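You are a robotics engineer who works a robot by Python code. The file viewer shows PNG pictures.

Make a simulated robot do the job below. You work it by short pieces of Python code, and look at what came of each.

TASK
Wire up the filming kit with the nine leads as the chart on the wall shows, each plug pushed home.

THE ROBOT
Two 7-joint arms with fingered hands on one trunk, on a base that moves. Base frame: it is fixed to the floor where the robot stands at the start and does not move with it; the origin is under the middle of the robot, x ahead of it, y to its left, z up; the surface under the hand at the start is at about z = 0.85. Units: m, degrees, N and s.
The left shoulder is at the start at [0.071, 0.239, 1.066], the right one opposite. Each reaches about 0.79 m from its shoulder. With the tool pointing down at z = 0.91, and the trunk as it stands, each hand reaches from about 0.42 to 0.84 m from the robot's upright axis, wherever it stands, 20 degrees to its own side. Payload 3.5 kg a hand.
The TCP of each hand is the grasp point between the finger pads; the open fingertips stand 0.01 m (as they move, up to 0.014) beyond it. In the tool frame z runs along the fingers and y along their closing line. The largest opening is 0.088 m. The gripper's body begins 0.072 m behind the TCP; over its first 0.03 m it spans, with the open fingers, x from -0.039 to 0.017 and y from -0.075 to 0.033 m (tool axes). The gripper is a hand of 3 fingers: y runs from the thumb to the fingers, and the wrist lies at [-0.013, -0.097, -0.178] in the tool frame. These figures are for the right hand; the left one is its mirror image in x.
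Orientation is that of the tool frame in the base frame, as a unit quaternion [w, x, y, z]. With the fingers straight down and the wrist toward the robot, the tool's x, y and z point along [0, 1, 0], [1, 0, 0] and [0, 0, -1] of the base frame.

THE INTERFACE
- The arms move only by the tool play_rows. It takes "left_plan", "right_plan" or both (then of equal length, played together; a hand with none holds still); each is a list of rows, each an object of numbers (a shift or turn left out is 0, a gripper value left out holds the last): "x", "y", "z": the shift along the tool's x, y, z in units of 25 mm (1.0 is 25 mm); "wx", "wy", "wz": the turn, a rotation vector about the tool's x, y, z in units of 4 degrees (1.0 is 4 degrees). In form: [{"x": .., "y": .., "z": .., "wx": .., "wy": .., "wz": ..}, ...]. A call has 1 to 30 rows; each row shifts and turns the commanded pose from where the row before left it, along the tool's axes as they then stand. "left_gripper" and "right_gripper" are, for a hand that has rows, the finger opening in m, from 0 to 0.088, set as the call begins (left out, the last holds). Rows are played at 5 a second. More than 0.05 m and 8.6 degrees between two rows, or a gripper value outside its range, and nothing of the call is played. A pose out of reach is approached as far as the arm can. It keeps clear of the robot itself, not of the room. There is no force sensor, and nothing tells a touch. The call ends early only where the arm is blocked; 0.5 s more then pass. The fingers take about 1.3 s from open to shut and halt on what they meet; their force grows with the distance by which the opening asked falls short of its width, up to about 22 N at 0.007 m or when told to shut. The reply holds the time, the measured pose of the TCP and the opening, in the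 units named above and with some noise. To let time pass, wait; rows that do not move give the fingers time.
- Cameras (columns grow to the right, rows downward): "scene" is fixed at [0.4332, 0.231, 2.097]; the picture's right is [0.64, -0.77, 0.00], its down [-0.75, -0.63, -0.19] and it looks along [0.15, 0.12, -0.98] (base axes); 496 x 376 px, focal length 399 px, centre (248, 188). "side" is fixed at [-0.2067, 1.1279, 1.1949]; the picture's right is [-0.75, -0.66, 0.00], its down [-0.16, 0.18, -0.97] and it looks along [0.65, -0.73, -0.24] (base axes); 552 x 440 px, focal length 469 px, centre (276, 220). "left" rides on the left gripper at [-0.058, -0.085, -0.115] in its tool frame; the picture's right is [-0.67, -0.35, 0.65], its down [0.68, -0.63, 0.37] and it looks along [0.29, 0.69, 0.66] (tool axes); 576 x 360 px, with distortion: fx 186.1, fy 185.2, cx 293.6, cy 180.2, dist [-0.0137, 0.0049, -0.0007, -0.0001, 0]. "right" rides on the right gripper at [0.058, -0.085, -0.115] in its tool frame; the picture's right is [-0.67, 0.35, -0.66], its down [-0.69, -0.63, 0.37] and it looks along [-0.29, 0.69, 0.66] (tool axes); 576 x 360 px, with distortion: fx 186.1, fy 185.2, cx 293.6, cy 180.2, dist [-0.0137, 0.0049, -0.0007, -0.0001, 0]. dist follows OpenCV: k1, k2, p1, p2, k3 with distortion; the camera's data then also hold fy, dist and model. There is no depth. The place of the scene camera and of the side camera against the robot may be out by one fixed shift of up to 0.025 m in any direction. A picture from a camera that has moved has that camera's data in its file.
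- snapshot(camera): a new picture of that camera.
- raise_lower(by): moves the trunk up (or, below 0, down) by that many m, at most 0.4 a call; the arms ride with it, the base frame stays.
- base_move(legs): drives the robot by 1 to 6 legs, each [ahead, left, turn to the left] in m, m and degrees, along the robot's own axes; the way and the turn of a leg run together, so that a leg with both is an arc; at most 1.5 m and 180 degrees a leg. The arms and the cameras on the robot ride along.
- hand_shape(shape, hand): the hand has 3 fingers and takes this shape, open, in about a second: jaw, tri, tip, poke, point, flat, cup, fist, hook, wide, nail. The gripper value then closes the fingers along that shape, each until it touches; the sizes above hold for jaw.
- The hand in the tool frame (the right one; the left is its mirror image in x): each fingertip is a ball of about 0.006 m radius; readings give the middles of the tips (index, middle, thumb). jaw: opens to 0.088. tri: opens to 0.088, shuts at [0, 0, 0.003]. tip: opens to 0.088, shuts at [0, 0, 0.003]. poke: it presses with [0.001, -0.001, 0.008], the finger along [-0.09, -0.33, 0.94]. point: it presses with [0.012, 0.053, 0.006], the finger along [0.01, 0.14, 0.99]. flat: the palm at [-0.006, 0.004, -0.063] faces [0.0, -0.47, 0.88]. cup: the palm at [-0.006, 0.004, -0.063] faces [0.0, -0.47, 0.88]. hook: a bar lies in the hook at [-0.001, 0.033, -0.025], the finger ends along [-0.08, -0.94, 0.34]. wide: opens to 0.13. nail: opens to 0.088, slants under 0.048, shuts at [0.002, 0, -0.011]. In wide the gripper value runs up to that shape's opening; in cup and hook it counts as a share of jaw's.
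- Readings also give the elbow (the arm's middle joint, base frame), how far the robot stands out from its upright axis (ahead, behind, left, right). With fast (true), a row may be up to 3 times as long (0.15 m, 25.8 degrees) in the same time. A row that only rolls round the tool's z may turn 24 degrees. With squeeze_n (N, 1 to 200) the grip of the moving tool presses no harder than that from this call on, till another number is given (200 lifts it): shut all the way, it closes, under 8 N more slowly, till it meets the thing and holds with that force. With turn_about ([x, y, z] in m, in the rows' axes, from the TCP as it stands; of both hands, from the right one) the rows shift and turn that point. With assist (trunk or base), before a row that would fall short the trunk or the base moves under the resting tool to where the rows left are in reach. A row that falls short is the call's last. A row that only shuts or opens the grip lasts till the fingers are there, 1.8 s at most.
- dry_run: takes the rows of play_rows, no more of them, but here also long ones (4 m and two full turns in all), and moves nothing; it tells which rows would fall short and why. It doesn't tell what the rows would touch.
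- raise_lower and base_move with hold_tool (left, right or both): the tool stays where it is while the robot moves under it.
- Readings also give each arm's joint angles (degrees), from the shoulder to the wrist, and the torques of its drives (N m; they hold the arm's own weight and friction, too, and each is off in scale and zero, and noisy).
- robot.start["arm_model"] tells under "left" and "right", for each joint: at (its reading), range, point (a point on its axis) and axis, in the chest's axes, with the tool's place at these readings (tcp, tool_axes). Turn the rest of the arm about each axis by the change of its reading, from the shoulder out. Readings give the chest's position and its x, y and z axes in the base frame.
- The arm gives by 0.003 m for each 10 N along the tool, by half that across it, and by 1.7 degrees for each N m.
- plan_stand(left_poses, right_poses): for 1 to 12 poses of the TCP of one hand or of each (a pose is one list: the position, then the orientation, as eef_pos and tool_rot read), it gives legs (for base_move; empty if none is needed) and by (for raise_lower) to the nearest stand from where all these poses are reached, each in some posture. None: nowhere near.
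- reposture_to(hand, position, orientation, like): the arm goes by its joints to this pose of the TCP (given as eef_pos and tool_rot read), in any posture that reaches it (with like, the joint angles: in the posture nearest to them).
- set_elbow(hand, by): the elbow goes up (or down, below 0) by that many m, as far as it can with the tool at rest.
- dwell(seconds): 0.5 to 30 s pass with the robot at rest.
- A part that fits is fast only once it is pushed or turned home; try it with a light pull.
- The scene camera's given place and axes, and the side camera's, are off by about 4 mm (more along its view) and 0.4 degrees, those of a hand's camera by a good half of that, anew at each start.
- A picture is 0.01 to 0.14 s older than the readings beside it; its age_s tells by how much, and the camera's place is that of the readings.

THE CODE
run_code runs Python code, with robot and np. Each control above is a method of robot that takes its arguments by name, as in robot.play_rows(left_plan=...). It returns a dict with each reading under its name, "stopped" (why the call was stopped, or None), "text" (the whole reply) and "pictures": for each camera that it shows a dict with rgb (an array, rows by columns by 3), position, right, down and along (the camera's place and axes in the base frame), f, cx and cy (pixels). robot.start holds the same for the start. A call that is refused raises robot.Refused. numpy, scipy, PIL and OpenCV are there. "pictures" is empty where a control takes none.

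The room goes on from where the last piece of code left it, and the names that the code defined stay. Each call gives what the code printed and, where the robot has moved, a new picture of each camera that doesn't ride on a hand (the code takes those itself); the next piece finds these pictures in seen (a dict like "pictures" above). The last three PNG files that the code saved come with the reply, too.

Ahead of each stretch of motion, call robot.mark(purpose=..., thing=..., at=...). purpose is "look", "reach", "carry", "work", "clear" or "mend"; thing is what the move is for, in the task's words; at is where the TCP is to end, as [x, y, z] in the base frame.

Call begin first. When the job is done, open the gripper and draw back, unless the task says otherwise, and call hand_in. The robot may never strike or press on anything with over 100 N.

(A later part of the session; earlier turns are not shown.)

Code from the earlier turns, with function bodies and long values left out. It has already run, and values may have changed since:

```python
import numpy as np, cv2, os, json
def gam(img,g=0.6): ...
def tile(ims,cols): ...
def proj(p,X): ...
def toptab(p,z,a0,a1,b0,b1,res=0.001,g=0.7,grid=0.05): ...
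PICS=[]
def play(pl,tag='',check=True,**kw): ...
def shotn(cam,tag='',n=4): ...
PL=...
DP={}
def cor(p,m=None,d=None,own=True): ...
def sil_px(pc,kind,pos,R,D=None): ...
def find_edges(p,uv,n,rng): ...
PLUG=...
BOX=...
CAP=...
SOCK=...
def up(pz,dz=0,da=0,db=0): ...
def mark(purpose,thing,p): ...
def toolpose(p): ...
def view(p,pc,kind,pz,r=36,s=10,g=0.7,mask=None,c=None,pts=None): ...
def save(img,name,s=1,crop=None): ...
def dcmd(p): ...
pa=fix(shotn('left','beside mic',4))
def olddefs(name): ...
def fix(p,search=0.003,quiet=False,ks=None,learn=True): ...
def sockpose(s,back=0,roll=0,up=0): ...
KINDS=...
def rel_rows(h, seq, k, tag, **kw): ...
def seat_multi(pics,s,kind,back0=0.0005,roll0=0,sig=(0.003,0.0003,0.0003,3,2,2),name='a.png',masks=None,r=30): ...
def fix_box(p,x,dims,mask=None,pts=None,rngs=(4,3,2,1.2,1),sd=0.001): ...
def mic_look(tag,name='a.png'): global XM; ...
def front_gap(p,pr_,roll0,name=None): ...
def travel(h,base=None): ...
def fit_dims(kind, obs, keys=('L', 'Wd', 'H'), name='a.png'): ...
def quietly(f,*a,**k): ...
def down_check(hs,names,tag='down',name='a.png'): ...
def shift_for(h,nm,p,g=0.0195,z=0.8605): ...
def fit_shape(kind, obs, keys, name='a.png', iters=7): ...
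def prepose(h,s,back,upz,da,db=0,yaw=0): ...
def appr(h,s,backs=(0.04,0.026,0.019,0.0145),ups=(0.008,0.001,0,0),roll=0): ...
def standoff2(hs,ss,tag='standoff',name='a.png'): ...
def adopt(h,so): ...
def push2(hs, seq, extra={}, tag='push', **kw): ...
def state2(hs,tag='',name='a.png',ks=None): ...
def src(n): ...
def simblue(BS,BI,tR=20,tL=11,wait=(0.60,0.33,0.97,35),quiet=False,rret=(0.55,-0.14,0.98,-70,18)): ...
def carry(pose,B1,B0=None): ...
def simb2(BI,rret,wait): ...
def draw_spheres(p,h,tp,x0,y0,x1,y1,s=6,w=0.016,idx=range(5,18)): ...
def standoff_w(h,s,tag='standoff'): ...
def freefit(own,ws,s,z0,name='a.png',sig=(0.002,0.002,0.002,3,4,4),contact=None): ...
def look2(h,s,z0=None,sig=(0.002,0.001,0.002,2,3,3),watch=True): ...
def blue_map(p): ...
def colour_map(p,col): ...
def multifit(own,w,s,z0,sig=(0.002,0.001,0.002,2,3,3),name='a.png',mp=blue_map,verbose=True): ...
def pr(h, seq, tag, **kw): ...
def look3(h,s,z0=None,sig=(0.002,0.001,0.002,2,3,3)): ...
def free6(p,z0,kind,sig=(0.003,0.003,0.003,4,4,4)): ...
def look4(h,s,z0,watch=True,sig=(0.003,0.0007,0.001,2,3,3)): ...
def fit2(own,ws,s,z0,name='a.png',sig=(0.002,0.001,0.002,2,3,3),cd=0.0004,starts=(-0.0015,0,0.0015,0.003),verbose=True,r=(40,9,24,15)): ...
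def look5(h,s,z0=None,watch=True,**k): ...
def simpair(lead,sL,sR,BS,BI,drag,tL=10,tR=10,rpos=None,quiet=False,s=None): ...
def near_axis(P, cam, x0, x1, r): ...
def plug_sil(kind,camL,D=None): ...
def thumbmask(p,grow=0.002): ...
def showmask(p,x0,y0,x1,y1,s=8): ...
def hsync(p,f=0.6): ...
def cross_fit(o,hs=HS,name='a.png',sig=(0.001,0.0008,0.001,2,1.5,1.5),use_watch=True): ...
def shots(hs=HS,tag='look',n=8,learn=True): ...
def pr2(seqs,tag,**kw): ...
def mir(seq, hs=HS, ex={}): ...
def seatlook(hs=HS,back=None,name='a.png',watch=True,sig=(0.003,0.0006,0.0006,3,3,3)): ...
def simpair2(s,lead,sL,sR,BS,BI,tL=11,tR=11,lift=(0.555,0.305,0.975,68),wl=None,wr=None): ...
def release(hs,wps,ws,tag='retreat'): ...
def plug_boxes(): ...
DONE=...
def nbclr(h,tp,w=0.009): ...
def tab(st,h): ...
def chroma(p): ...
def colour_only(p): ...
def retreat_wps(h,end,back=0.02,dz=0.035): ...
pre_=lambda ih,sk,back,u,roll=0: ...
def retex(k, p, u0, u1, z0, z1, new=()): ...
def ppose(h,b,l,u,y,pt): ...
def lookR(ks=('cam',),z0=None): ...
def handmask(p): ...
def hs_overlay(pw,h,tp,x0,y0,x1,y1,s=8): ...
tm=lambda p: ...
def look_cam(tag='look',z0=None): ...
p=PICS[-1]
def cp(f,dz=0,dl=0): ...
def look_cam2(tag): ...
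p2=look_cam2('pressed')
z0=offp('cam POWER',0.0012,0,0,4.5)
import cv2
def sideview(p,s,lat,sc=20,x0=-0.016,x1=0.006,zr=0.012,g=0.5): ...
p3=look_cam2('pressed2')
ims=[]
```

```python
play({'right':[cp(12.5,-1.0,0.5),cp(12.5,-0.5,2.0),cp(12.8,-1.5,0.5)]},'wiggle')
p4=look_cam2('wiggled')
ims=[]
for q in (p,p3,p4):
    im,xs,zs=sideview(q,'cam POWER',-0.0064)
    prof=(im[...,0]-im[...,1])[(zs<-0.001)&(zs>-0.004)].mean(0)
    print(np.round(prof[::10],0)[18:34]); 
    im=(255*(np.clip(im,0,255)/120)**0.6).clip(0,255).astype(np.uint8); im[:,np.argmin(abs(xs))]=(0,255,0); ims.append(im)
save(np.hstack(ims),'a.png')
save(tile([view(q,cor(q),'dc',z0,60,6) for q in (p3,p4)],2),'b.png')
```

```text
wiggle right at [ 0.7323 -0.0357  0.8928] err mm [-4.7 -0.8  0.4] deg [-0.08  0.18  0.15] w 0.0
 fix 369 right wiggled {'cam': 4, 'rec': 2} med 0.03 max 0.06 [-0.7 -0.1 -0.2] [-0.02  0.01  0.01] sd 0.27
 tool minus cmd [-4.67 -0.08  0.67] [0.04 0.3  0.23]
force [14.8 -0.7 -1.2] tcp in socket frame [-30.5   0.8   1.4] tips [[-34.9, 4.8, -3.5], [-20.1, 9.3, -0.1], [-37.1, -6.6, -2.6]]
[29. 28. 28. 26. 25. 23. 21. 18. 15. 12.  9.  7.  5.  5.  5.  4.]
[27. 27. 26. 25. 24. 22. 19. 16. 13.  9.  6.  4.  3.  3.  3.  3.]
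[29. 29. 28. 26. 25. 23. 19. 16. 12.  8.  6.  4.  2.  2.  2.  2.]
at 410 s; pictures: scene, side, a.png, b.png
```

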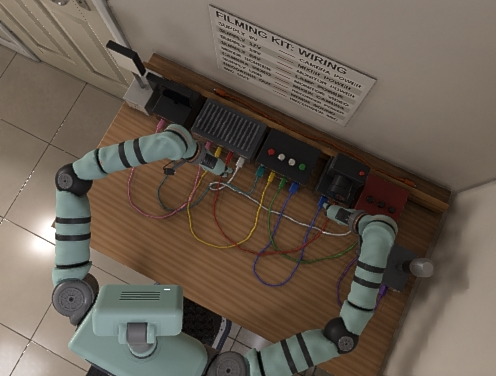

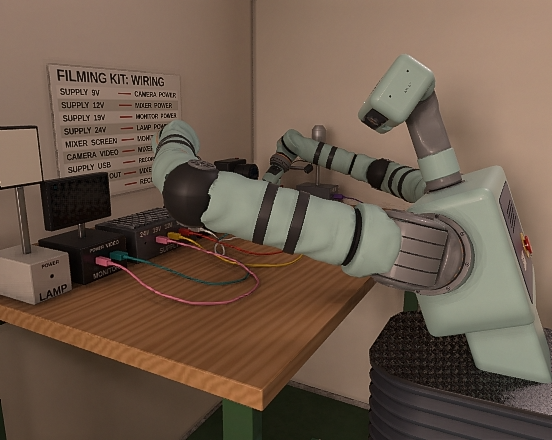

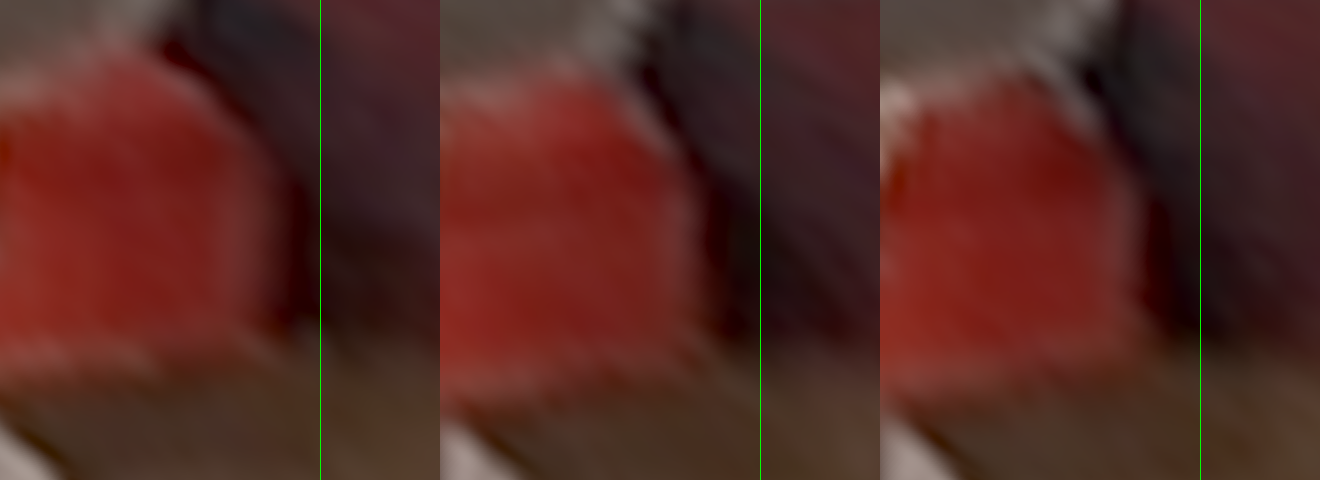

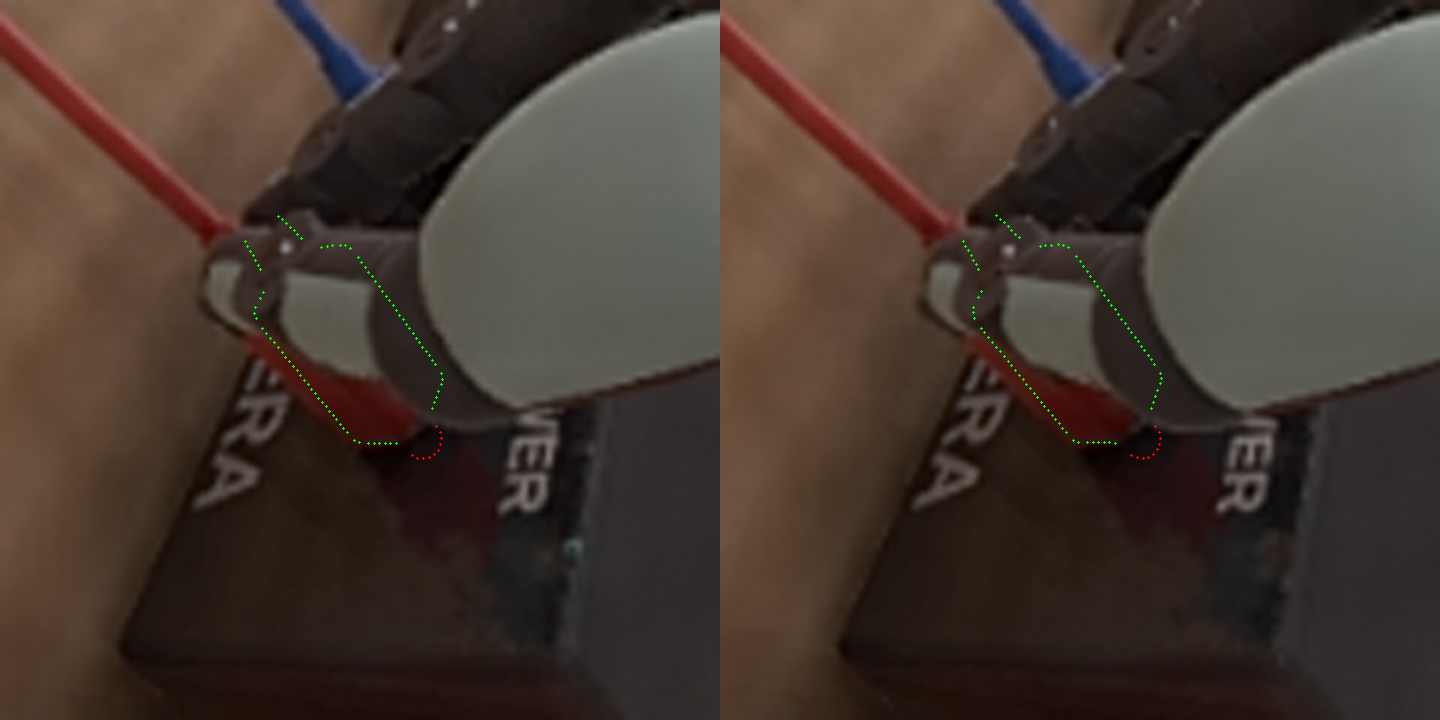

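```python
e=cp(1.5,0,0.3)
mark('clear','red plug, CAMERA POWER',up(e,0.03,-0.03)[0])
play({'right':[cp(7,-0.6,0.4),e]},'ease')
release(['right'],{'right':[up(e,0.008,-0.006),up(e,0.026,-0.028)]},{'right':0.018})
pa=fix(shotn('right','free',8),search=0.004,ks=['cam','rec'],learn=False); dcmd(pa)
z,rel=seat_multi([pa],'cam POWER','dc')
z,rel=seat_multi([pa],'cam VIDEO',KINDS['cam VIDEO'],name='b.png')
save(gam(pa['rgb']),'c.png')
```

```text
ease right at [ 0.7265 -0.0355  0.8928] err mm [ 0.8 -0.4 -1.1] deg [0.01 0.06 0.16] w 0.0
check | arms apart 269
   r lim 11(j5) q4 71 sv 0.075 hand 35 mid2/cam arm 38 fa1/michead q [ 91  78 -45  75 153 -98 -42] el [ 0.39 -0.2   1.  ]
Traceback (most recent call last):
  File "code354", line 4, in <module>
    release(['right'],{'right':[up(e,0.008,-0.006),up(e,0.026,-0.028)]},{'right':0.018})
    ~~~~~~~^^^^^^^^^^^^^^^^^^^^^^^^^^^^^^^^^^^^^^^^^^^^^^^^^^^^^^^^^^^^^^^^^^^^^^^^^^^^^
  File "code248", line 4, in release
    pl=plan(k['left'],k['right'],blend=0.015); pl={h:[CMD[h]]+v for h,v in pl.items()}
  File "code13", line 50, in plan
    while np.diff(np.r_[0,prof(n,ease)]).max()*Lm>step*1.001: n+=1
                          ~~~~^^^^^^^^
TypeError: 'numpy.ndarray' object is not callable
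at 411 s; pictures: scene, side
```

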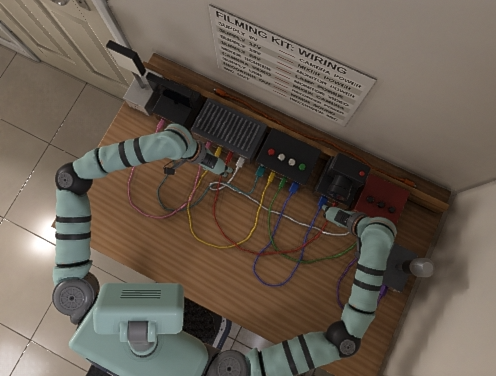

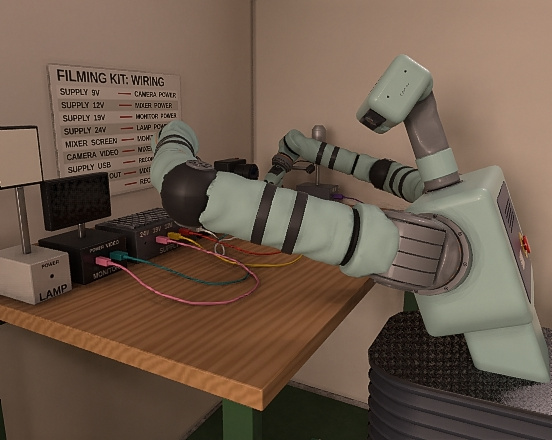

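```python
for n in ['prof','cp','im','xs','zs','pl','e','tp','sp','sideview']:
    try: print(n,[ (x[0],x[2][:400]) for x in olddefs(n)] if isinstance(olddefs(n),list) else olddefs(n))
    except Exception as ex: print(n,ex)
src('olddefs'); src('plan')
```

```text
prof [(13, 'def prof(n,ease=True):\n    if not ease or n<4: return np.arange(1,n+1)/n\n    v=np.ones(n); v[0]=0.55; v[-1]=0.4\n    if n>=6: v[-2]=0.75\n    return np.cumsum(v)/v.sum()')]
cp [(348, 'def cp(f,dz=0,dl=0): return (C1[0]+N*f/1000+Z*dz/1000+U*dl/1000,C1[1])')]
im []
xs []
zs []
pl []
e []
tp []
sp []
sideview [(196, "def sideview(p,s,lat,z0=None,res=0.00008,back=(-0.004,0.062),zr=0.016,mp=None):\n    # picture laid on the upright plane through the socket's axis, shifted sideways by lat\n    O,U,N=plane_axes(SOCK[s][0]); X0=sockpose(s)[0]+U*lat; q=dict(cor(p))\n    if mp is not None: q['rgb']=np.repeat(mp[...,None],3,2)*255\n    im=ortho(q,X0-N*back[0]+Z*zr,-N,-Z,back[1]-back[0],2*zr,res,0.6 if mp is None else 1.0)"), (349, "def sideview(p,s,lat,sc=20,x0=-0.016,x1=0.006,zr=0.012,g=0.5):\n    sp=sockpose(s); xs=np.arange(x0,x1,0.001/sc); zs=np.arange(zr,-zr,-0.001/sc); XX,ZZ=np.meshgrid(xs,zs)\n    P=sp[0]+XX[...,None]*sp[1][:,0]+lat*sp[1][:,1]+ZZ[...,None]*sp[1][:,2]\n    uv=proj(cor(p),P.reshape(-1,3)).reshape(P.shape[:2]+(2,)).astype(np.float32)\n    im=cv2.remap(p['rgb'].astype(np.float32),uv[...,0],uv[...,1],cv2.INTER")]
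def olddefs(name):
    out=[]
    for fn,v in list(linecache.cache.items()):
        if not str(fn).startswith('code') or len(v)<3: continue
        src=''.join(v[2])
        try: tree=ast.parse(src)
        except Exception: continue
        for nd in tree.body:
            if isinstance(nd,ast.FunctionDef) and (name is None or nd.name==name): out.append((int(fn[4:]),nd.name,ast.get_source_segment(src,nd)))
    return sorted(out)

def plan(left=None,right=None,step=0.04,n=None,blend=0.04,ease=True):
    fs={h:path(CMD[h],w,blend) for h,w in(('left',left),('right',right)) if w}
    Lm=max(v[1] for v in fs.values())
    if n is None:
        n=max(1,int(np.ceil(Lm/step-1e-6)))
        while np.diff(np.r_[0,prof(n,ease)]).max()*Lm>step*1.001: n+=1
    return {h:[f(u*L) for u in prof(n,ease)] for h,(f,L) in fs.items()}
at 411 s; pictures: none, as the robot has not moved
```

```python
exec(olddefs('prof')[0][2])
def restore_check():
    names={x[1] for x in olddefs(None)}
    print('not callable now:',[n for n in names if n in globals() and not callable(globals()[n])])
restore_check()
release(['right'],{'right':[up(e,0.008,-0.006),up(e,0.026,-0.028)]},{'right':0.018})
pa=fix(shotn('right','free',8),search=0.004,ks=['cam','rec'],learn=False); dcmd(pa)
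z,rel=seat_multi([pa],'cam POWER','dc')
z,rel=seat_multi([pa],'cam VIDEO',KINDS['cam VIDEO'],name='b.png')
save(gam(pa['rgb']),'c.png')
```

```text
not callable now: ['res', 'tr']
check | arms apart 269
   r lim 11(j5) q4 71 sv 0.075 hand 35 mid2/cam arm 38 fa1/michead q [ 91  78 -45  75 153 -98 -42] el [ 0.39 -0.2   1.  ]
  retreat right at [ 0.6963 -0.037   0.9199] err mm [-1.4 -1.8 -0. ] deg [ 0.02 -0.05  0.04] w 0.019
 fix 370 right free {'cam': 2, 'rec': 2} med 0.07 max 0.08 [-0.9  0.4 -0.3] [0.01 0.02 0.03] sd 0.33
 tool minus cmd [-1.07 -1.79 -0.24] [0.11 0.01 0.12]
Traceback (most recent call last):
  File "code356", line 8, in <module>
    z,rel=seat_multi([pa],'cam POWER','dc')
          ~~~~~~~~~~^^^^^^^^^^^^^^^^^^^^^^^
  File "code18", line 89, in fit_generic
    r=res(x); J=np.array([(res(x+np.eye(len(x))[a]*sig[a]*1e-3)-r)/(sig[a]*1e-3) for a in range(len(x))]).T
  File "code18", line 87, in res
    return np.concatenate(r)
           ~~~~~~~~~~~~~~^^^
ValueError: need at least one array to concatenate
at 413 s; pictures: scene, side
```

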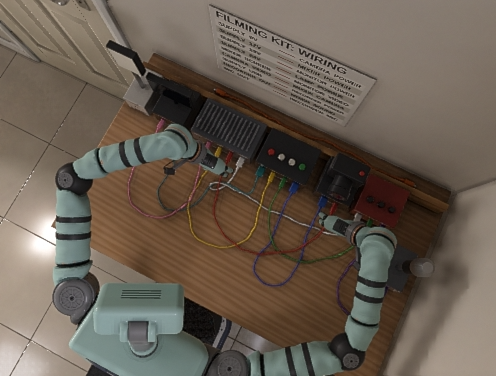

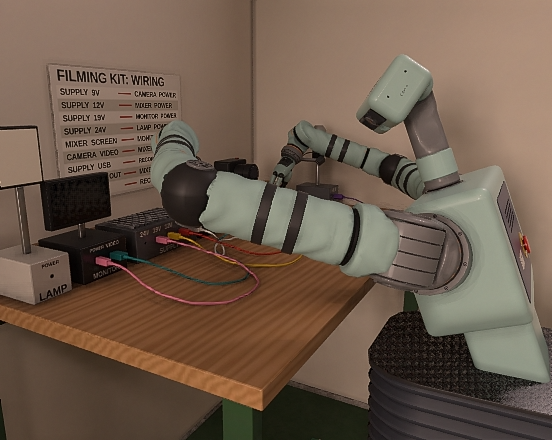

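```python
z0=sockpose('cam POWER',0.0005)
save(tile([view(pa,cor(pa),'dc',z0,45,8,mask=None),view(pa,cor(pa),'dc',z0,45,8,mask=handmask(pa))],2),'a.png')
save(gam(pa['rgb']),'c.png')
for n in ['handmask','thumbmask','view']: src(n)
```

```text
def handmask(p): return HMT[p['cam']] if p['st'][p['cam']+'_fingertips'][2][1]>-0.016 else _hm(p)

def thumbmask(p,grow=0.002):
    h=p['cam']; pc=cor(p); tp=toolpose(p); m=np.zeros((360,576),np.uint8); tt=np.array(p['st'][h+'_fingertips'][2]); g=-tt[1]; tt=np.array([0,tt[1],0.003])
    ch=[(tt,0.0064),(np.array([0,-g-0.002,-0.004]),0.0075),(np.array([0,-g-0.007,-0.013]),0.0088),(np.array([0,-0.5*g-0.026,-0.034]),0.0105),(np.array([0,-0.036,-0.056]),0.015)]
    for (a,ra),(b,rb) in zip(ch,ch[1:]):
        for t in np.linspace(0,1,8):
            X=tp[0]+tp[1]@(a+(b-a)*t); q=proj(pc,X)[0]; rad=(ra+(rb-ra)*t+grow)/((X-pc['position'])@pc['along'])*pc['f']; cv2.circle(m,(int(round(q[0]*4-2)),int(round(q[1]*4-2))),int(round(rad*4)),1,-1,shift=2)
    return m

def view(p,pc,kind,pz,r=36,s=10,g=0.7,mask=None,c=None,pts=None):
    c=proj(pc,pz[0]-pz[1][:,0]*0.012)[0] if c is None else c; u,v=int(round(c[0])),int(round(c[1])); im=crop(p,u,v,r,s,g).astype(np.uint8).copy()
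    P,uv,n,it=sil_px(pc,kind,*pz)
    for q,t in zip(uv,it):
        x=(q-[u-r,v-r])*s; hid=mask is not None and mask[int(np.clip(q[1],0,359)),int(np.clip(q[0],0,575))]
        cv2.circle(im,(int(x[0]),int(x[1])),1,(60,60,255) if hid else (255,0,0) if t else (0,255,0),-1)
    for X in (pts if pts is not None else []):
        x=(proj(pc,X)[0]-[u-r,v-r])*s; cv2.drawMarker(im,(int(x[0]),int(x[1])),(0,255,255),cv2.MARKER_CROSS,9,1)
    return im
at 413 s; pictures: a.png, c.png
```

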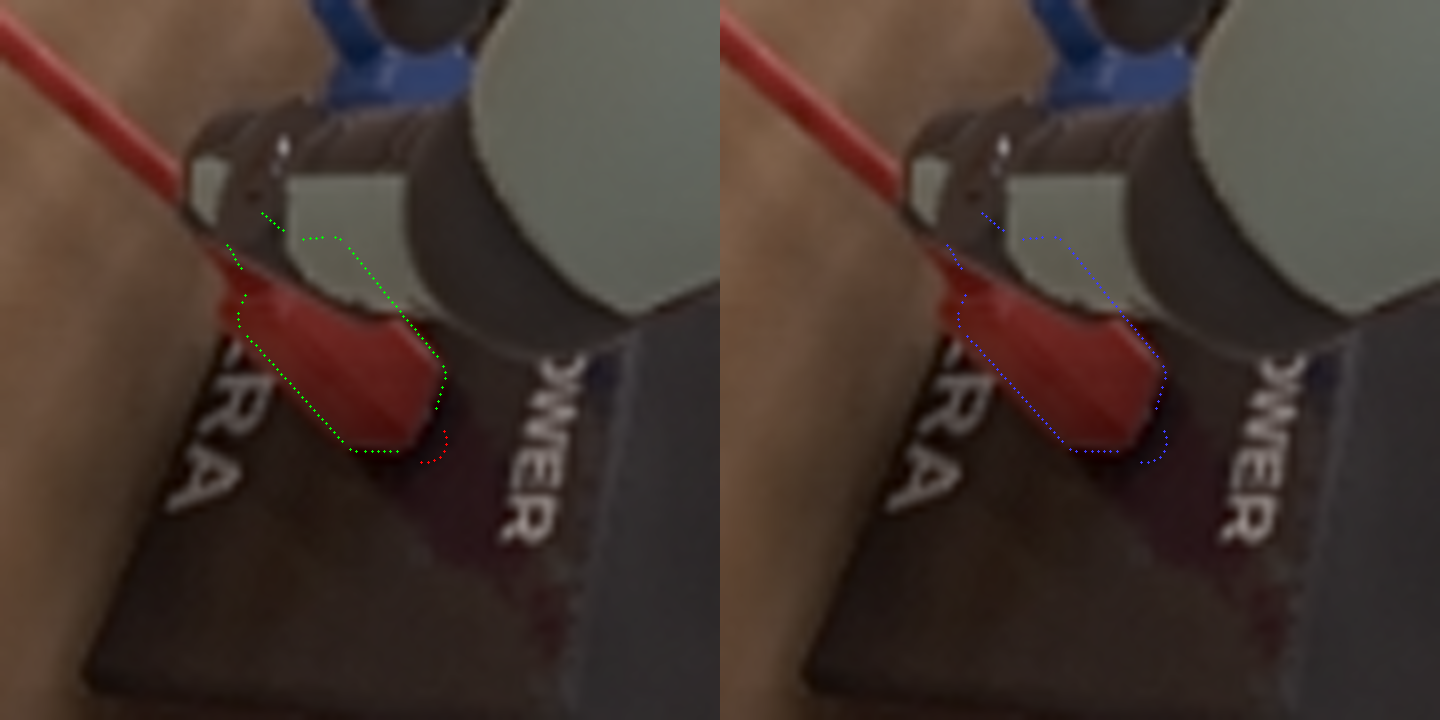

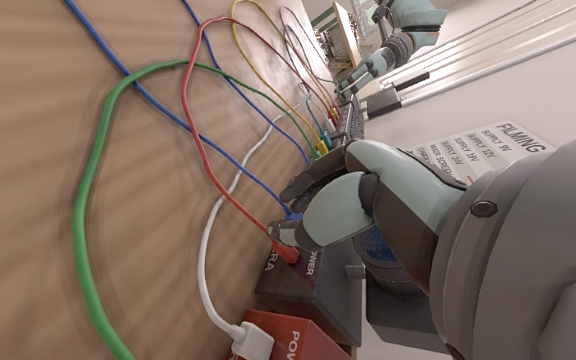

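```python
z,rel=seat_multi([pa],'cam POWER','dc',masks=[thumbmask(pa,0.001)],sig=(0.003,0.0004,0.0004,5,3,3))
print(PL, SOCK)
print([ (q['id'],q['tag'],q['cam']) for q in PICS[355:]])
```

```text
Traceback (most recent call last):
  File "code358", line 1, in <module>
    z,rel=seat_multi([pa],'cam POWER','dc',masks=[thumbmask(pa,0.001)],sig=(0.003,0.0004,0.0004,5,3,3))
          ~~~~~~~~~~^^^^^^^^^^^^^^^^^^^^^^^^^^^^^^^^^^^^^^^^^^^^^^^^^^^^^^^^^^^^^^^^^^^^^^^^^^^^^^^^^^^
  File "code18", line 89, in fit_generic
    r=res(x); J=np.array([(res(x+np.eye(len(x))[a]*sig[a]*1e-3)-r)/(sig[a]*1e-3) for a in range(len(x))]).T
  File "code18", line 87, in res
    return np.concatenate(r)
           ~~~~~~~~~~~~~~^^^
ValueError: need at least one array to concatenate
at 413 s; pictures: none, as the robot has not moved
```

```python
for n in ['fit_generic','toolpose']: src(n)
print([x[:2] for x in olddefs(None)])
```

```text
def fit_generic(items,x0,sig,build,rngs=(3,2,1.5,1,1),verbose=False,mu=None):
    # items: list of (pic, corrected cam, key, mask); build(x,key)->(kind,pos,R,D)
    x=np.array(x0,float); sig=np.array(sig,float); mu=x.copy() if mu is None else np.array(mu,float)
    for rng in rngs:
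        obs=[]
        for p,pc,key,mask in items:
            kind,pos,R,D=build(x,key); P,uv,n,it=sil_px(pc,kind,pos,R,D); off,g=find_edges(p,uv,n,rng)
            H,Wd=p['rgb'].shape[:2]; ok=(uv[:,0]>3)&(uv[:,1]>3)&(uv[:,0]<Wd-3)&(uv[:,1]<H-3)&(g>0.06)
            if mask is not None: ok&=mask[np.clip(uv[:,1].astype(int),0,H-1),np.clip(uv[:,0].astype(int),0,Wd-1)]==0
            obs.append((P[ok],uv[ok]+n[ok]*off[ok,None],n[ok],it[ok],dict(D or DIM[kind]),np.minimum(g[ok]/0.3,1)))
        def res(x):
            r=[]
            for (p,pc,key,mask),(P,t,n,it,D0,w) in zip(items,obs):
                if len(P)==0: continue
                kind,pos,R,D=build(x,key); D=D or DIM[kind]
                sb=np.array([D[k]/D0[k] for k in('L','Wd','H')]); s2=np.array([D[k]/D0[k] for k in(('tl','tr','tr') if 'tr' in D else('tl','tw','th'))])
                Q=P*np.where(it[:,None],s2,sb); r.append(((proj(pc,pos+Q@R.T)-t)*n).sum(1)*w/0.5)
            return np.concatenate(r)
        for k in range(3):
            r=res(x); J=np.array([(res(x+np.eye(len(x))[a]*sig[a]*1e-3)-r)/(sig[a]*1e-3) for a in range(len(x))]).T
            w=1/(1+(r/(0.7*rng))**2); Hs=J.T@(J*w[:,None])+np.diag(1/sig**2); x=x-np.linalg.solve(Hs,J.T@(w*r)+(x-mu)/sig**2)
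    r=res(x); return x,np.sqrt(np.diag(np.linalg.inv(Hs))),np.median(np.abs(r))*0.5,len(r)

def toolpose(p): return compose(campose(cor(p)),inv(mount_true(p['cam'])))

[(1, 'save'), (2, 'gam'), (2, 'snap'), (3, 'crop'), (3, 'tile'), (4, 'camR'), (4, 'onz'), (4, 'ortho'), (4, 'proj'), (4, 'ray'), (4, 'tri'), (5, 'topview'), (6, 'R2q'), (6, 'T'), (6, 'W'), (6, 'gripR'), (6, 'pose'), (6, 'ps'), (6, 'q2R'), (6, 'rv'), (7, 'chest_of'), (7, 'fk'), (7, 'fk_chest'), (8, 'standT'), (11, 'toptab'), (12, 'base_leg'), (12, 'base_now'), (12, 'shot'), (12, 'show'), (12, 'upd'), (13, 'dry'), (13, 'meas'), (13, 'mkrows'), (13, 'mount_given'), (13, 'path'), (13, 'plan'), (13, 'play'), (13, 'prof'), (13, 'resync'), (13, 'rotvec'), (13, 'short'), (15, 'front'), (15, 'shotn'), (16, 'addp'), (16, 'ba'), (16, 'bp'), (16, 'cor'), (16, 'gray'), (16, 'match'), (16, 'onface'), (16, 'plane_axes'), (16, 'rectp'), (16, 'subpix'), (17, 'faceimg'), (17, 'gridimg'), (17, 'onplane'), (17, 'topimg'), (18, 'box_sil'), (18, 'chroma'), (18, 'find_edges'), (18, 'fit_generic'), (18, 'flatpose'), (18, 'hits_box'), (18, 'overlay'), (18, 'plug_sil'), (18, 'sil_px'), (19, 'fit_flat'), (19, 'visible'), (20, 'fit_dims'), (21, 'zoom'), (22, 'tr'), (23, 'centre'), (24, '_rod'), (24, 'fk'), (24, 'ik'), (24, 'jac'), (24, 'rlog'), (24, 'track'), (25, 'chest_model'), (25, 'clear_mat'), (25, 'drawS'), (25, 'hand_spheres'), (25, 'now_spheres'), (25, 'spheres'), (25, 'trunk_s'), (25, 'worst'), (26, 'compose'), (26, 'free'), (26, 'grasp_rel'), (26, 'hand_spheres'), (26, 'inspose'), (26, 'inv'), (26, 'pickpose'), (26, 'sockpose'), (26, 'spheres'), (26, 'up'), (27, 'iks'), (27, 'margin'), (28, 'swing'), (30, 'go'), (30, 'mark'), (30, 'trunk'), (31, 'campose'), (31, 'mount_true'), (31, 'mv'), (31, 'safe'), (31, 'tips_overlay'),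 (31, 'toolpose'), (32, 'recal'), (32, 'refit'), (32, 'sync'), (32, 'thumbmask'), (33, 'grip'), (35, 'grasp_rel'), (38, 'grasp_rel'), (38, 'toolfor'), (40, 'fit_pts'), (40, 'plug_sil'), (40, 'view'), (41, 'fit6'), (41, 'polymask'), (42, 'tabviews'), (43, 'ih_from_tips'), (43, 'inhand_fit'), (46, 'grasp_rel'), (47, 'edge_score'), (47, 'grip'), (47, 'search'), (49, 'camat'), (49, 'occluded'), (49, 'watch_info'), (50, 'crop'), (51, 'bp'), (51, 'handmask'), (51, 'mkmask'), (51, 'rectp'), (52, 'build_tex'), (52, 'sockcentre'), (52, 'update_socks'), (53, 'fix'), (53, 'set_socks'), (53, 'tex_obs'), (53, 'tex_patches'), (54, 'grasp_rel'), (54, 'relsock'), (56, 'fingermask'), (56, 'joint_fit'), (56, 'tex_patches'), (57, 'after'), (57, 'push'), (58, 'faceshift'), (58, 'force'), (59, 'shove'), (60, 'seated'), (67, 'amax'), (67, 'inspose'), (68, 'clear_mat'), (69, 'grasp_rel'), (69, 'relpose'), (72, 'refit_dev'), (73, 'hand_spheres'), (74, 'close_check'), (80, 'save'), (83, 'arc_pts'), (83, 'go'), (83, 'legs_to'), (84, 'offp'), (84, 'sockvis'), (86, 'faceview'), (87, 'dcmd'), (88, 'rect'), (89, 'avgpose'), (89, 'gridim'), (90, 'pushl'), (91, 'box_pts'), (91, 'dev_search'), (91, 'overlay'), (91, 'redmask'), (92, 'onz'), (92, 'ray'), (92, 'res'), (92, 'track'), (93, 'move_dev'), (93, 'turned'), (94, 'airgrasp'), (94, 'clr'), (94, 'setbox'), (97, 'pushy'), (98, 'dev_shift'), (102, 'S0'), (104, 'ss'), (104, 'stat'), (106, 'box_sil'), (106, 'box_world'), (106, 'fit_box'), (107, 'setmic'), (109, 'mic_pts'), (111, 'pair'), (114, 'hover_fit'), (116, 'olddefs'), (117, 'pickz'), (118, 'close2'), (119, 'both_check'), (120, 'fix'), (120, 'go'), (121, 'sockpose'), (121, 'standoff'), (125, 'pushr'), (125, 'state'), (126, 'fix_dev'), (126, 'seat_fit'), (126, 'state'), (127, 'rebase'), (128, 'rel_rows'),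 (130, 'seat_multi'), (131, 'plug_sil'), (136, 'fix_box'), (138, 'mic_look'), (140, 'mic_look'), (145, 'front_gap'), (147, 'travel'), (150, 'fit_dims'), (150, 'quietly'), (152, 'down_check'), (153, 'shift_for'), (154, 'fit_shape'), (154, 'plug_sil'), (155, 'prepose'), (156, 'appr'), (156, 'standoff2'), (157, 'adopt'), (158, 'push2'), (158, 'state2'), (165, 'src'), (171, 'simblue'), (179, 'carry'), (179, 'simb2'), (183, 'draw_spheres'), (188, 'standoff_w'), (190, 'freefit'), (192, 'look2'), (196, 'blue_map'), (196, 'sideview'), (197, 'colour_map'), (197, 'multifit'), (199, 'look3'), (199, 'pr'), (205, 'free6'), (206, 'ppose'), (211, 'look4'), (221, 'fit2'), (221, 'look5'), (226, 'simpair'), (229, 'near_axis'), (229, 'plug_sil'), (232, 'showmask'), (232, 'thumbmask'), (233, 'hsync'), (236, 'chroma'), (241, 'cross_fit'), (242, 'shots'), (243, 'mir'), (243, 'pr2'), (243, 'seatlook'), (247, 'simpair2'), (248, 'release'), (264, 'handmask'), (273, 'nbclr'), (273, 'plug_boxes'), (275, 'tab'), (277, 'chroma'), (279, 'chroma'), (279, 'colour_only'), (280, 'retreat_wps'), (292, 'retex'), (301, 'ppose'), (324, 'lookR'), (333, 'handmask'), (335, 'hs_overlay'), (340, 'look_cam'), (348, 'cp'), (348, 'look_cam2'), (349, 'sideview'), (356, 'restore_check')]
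at 413 s; pictures: none, as the robot has not moved
```

```python
for n in ['chroma','find_edges','colour_only']: 
    print(olddefs(n)[-1][2])
m=thumbmask(pa,0.001); pc=cor(pa); P,uv,n_,it=sil_px(pc,'dc',*z0); off,g=find_edges(pa,uv,n_,3); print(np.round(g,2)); print(m[uv[:,1].astype(int),uv[:,0].astype(int)])
```

```text
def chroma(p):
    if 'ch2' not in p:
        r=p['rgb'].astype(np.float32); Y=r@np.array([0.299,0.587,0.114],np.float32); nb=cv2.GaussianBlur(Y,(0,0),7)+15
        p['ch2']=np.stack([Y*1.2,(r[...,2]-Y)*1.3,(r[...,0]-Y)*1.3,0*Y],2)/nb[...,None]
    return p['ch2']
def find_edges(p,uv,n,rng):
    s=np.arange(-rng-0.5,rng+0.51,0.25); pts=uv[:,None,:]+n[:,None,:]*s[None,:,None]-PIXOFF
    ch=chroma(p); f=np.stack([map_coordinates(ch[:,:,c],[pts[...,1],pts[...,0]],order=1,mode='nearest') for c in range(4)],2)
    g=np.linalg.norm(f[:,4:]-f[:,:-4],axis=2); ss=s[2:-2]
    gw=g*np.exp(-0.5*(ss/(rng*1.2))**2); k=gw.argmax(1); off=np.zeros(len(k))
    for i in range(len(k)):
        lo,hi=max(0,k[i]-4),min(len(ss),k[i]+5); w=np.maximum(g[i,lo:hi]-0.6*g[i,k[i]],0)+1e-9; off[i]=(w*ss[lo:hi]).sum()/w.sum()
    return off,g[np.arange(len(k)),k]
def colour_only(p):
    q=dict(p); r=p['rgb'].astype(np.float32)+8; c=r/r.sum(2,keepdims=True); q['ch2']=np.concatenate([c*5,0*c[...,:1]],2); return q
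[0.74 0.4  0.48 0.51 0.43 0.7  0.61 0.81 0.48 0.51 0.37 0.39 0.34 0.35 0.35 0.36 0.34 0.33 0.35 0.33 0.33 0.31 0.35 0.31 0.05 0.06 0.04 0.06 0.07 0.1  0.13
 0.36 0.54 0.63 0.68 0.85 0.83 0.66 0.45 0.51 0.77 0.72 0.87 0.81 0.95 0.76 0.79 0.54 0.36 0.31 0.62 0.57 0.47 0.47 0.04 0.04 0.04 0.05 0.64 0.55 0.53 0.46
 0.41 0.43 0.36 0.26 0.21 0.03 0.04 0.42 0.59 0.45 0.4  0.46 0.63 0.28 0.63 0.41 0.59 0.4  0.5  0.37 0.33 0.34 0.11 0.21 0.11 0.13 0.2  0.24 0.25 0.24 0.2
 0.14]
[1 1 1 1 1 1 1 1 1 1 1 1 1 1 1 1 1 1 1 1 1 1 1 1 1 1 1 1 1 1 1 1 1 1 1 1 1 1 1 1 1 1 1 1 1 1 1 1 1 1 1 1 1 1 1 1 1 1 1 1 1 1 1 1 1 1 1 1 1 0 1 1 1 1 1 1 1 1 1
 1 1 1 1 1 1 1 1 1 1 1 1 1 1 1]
at 413 s; pictures: none, as the robot has not moved
```

```python
c=proj(pc,z0[0]-z0[1][:,0]*0.012)[0]; u0,v0=int(round(c[0]))-45,int(round(c[1]))-45
poly=np.array([(150,190),(230,275),(290,305),(400,338),(460,340),(640,380),(720,380),(720,0),(150,0)])/8+[u0,v0]
m=np.zeros((360,576),np.uint8); cv2.fillPoly(m,[np.round(poly).astype(np.int32)],1)
z,rel=seat_multi([pa],'cam POWER','dc',masks=[m],sig=(0.003,0.0004,0.0004,5,3,3))
print(PL, SOCK)
```

```text
in socket frame: face [-1.5 -0.1 -0.2] tip [7.6 0.1 0.4] mm, turn(roll,pitch,yaw) [ 3.6 -3.4  1.6]
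  med 0.11 n 61 sd 0.61
{'lamp': [np.float64(0.763264595121249), np.float64(0.0015238150731645477), 0.648], 'mon': [np.float64(0.7633602714055756), np.float64(-0.11518923794459551), 0.533], 'sup': [np.float64(0.7634663204067583), np.float64(0.12276938571416071), np.float64(0.3543455721790512)], 'mix': [np.float64(0.7630615675221771), np.float64(0.12619509033648005), np.float64(0.15881979154643522)], 'cam': [np.float64(0.7628266699034701), np.float64(0.032920094396081005), -0.015], 'rec': [np.float64(0.7623469648877194), np.float64(-0.37890381794767386), np.float64(-0.1472613407378389)], 'chart': [np.float64(0.9677273266833569), np.float64(-0.09958723146303236), 0.26], 'mic': [np.float64(0.6051598353429639), np.float64(-1.2032466206014698), np.float64(-0.2628664702050164)]} {'lamp POWER': ('lamp', np.float64(0.008120738021002286)), 'mon POWER': ('mon', np.float64(0.02426126202126358)), 'mon VIDEO': ('mon', np.float64(-0.01373873797873642)), 'sup 24V': ('sup', np.float64(0.07697437940573826)), 'sup 19V': ('sup', np.float64(0.03897437940573826)), 'sup 12V': ('sup', np.float64(0.0009743794057382599)), 'sup 9V': ('sup', np.float64(-0.03702562059426173)), 'sup USB': ('sup', np.float64(-0.07502562059426174)), 'mix SCREEN': ('mix', np.float64(0.05202508553982221)), 'mix POWER': ('mix', np.float64(0.014025085539822214)), 'mix SOUND': ('mix', np.float64(-0.023974914460177785)), 'mix CAMERA': ('mix', np.float64(-0.062374914460177774)), 'cam VIDEO': ('cam', np.float64(0.017266877626431674)), 'cam POWER': ('cam', np.float64(-0.020733122373568325)), 'rec POWER': ('rec', np.float64(0.03504199201055449)), 'rec OUT': ('rec', -0.0028), 'rec MIC': ('rec', -0.0406), 'mic OUT': ('mic', 0.0)}
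at 413 s; pictures: a.png
```

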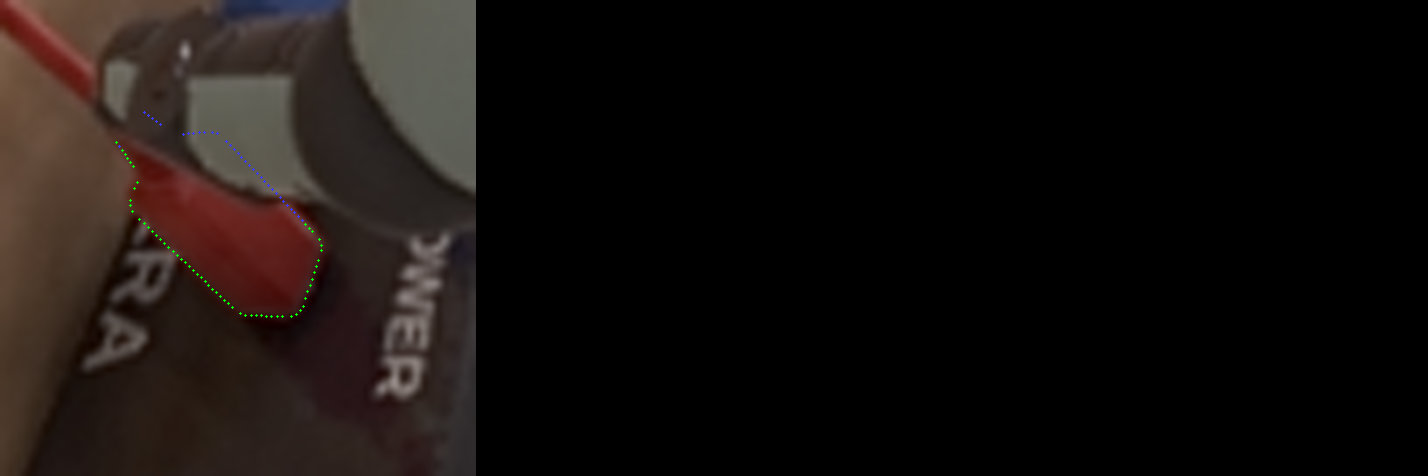

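```python
DONE.append('cam POWER') if isinstance(DONE,list) and 'cam POWER' not in DONE else None
DONE.append('sup 9V') if isinstance(DONE,list) and 'sup 9V' not in DONE else None
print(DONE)
sc=shotn('scene','orange',12); sd_=shotn('side','orange',12)
im=cv2.resize(sc['rgb'][30:260,110:480],None,fx=4,fy=4,interpolation=cv2.INTER_CUBIC); save(gam(im),'a.png')
save(toptab(cor(sc),0.858,0.70,1.0,-0.37,0.72),'b.png')
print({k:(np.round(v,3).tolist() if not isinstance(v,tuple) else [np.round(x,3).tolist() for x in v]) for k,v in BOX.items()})
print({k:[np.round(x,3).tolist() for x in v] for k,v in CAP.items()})
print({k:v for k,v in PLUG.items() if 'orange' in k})
src('toptab')
```

```text
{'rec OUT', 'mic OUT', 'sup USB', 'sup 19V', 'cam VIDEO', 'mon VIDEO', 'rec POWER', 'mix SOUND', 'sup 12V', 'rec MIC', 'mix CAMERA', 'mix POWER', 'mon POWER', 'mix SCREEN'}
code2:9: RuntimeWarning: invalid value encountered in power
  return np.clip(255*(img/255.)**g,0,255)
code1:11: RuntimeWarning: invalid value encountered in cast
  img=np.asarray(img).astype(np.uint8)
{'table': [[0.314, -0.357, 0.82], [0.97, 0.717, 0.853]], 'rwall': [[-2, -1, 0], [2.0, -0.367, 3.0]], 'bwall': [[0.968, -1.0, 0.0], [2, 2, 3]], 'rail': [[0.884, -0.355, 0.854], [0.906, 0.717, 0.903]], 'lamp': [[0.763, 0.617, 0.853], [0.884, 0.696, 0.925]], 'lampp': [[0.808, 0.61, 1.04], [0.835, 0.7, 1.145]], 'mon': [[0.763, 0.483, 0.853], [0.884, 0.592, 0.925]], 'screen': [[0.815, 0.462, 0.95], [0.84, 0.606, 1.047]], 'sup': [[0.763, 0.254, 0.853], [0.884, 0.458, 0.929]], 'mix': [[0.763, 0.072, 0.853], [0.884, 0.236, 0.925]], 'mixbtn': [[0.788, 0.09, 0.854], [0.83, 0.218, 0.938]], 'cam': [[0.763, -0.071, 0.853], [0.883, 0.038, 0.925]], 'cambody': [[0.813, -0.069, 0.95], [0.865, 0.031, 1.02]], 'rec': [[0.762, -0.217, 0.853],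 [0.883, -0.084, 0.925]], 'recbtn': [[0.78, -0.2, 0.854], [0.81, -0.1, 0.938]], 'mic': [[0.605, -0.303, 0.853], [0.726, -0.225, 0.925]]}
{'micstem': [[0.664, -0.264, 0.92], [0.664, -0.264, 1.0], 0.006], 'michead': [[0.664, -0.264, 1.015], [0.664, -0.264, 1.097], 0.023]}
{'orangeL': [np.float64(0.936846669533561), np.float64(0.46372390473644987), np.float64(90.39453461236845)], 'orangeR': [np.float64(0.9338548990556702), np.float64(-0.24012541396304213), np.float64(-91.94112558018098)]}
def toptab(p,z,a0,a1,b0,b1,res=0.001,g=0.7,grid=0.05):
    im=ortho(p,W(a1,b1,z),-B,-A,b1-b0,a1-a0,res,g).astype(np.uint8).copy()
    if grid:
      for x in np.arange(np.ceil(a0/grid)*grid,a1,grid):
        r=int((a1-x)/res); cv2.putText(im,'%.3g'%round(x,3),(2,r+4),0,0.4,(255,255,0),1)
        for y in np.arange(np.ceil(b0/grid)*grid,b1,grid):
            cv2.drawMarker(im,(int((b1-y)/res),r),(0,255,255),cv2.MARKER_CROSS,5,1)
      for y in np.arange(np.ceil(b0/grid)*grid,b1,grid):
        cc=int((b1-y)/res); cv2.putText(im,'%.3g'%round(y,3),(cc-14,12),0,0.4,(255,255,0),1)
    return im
at 413 s; pictures: a.png, b.png
```

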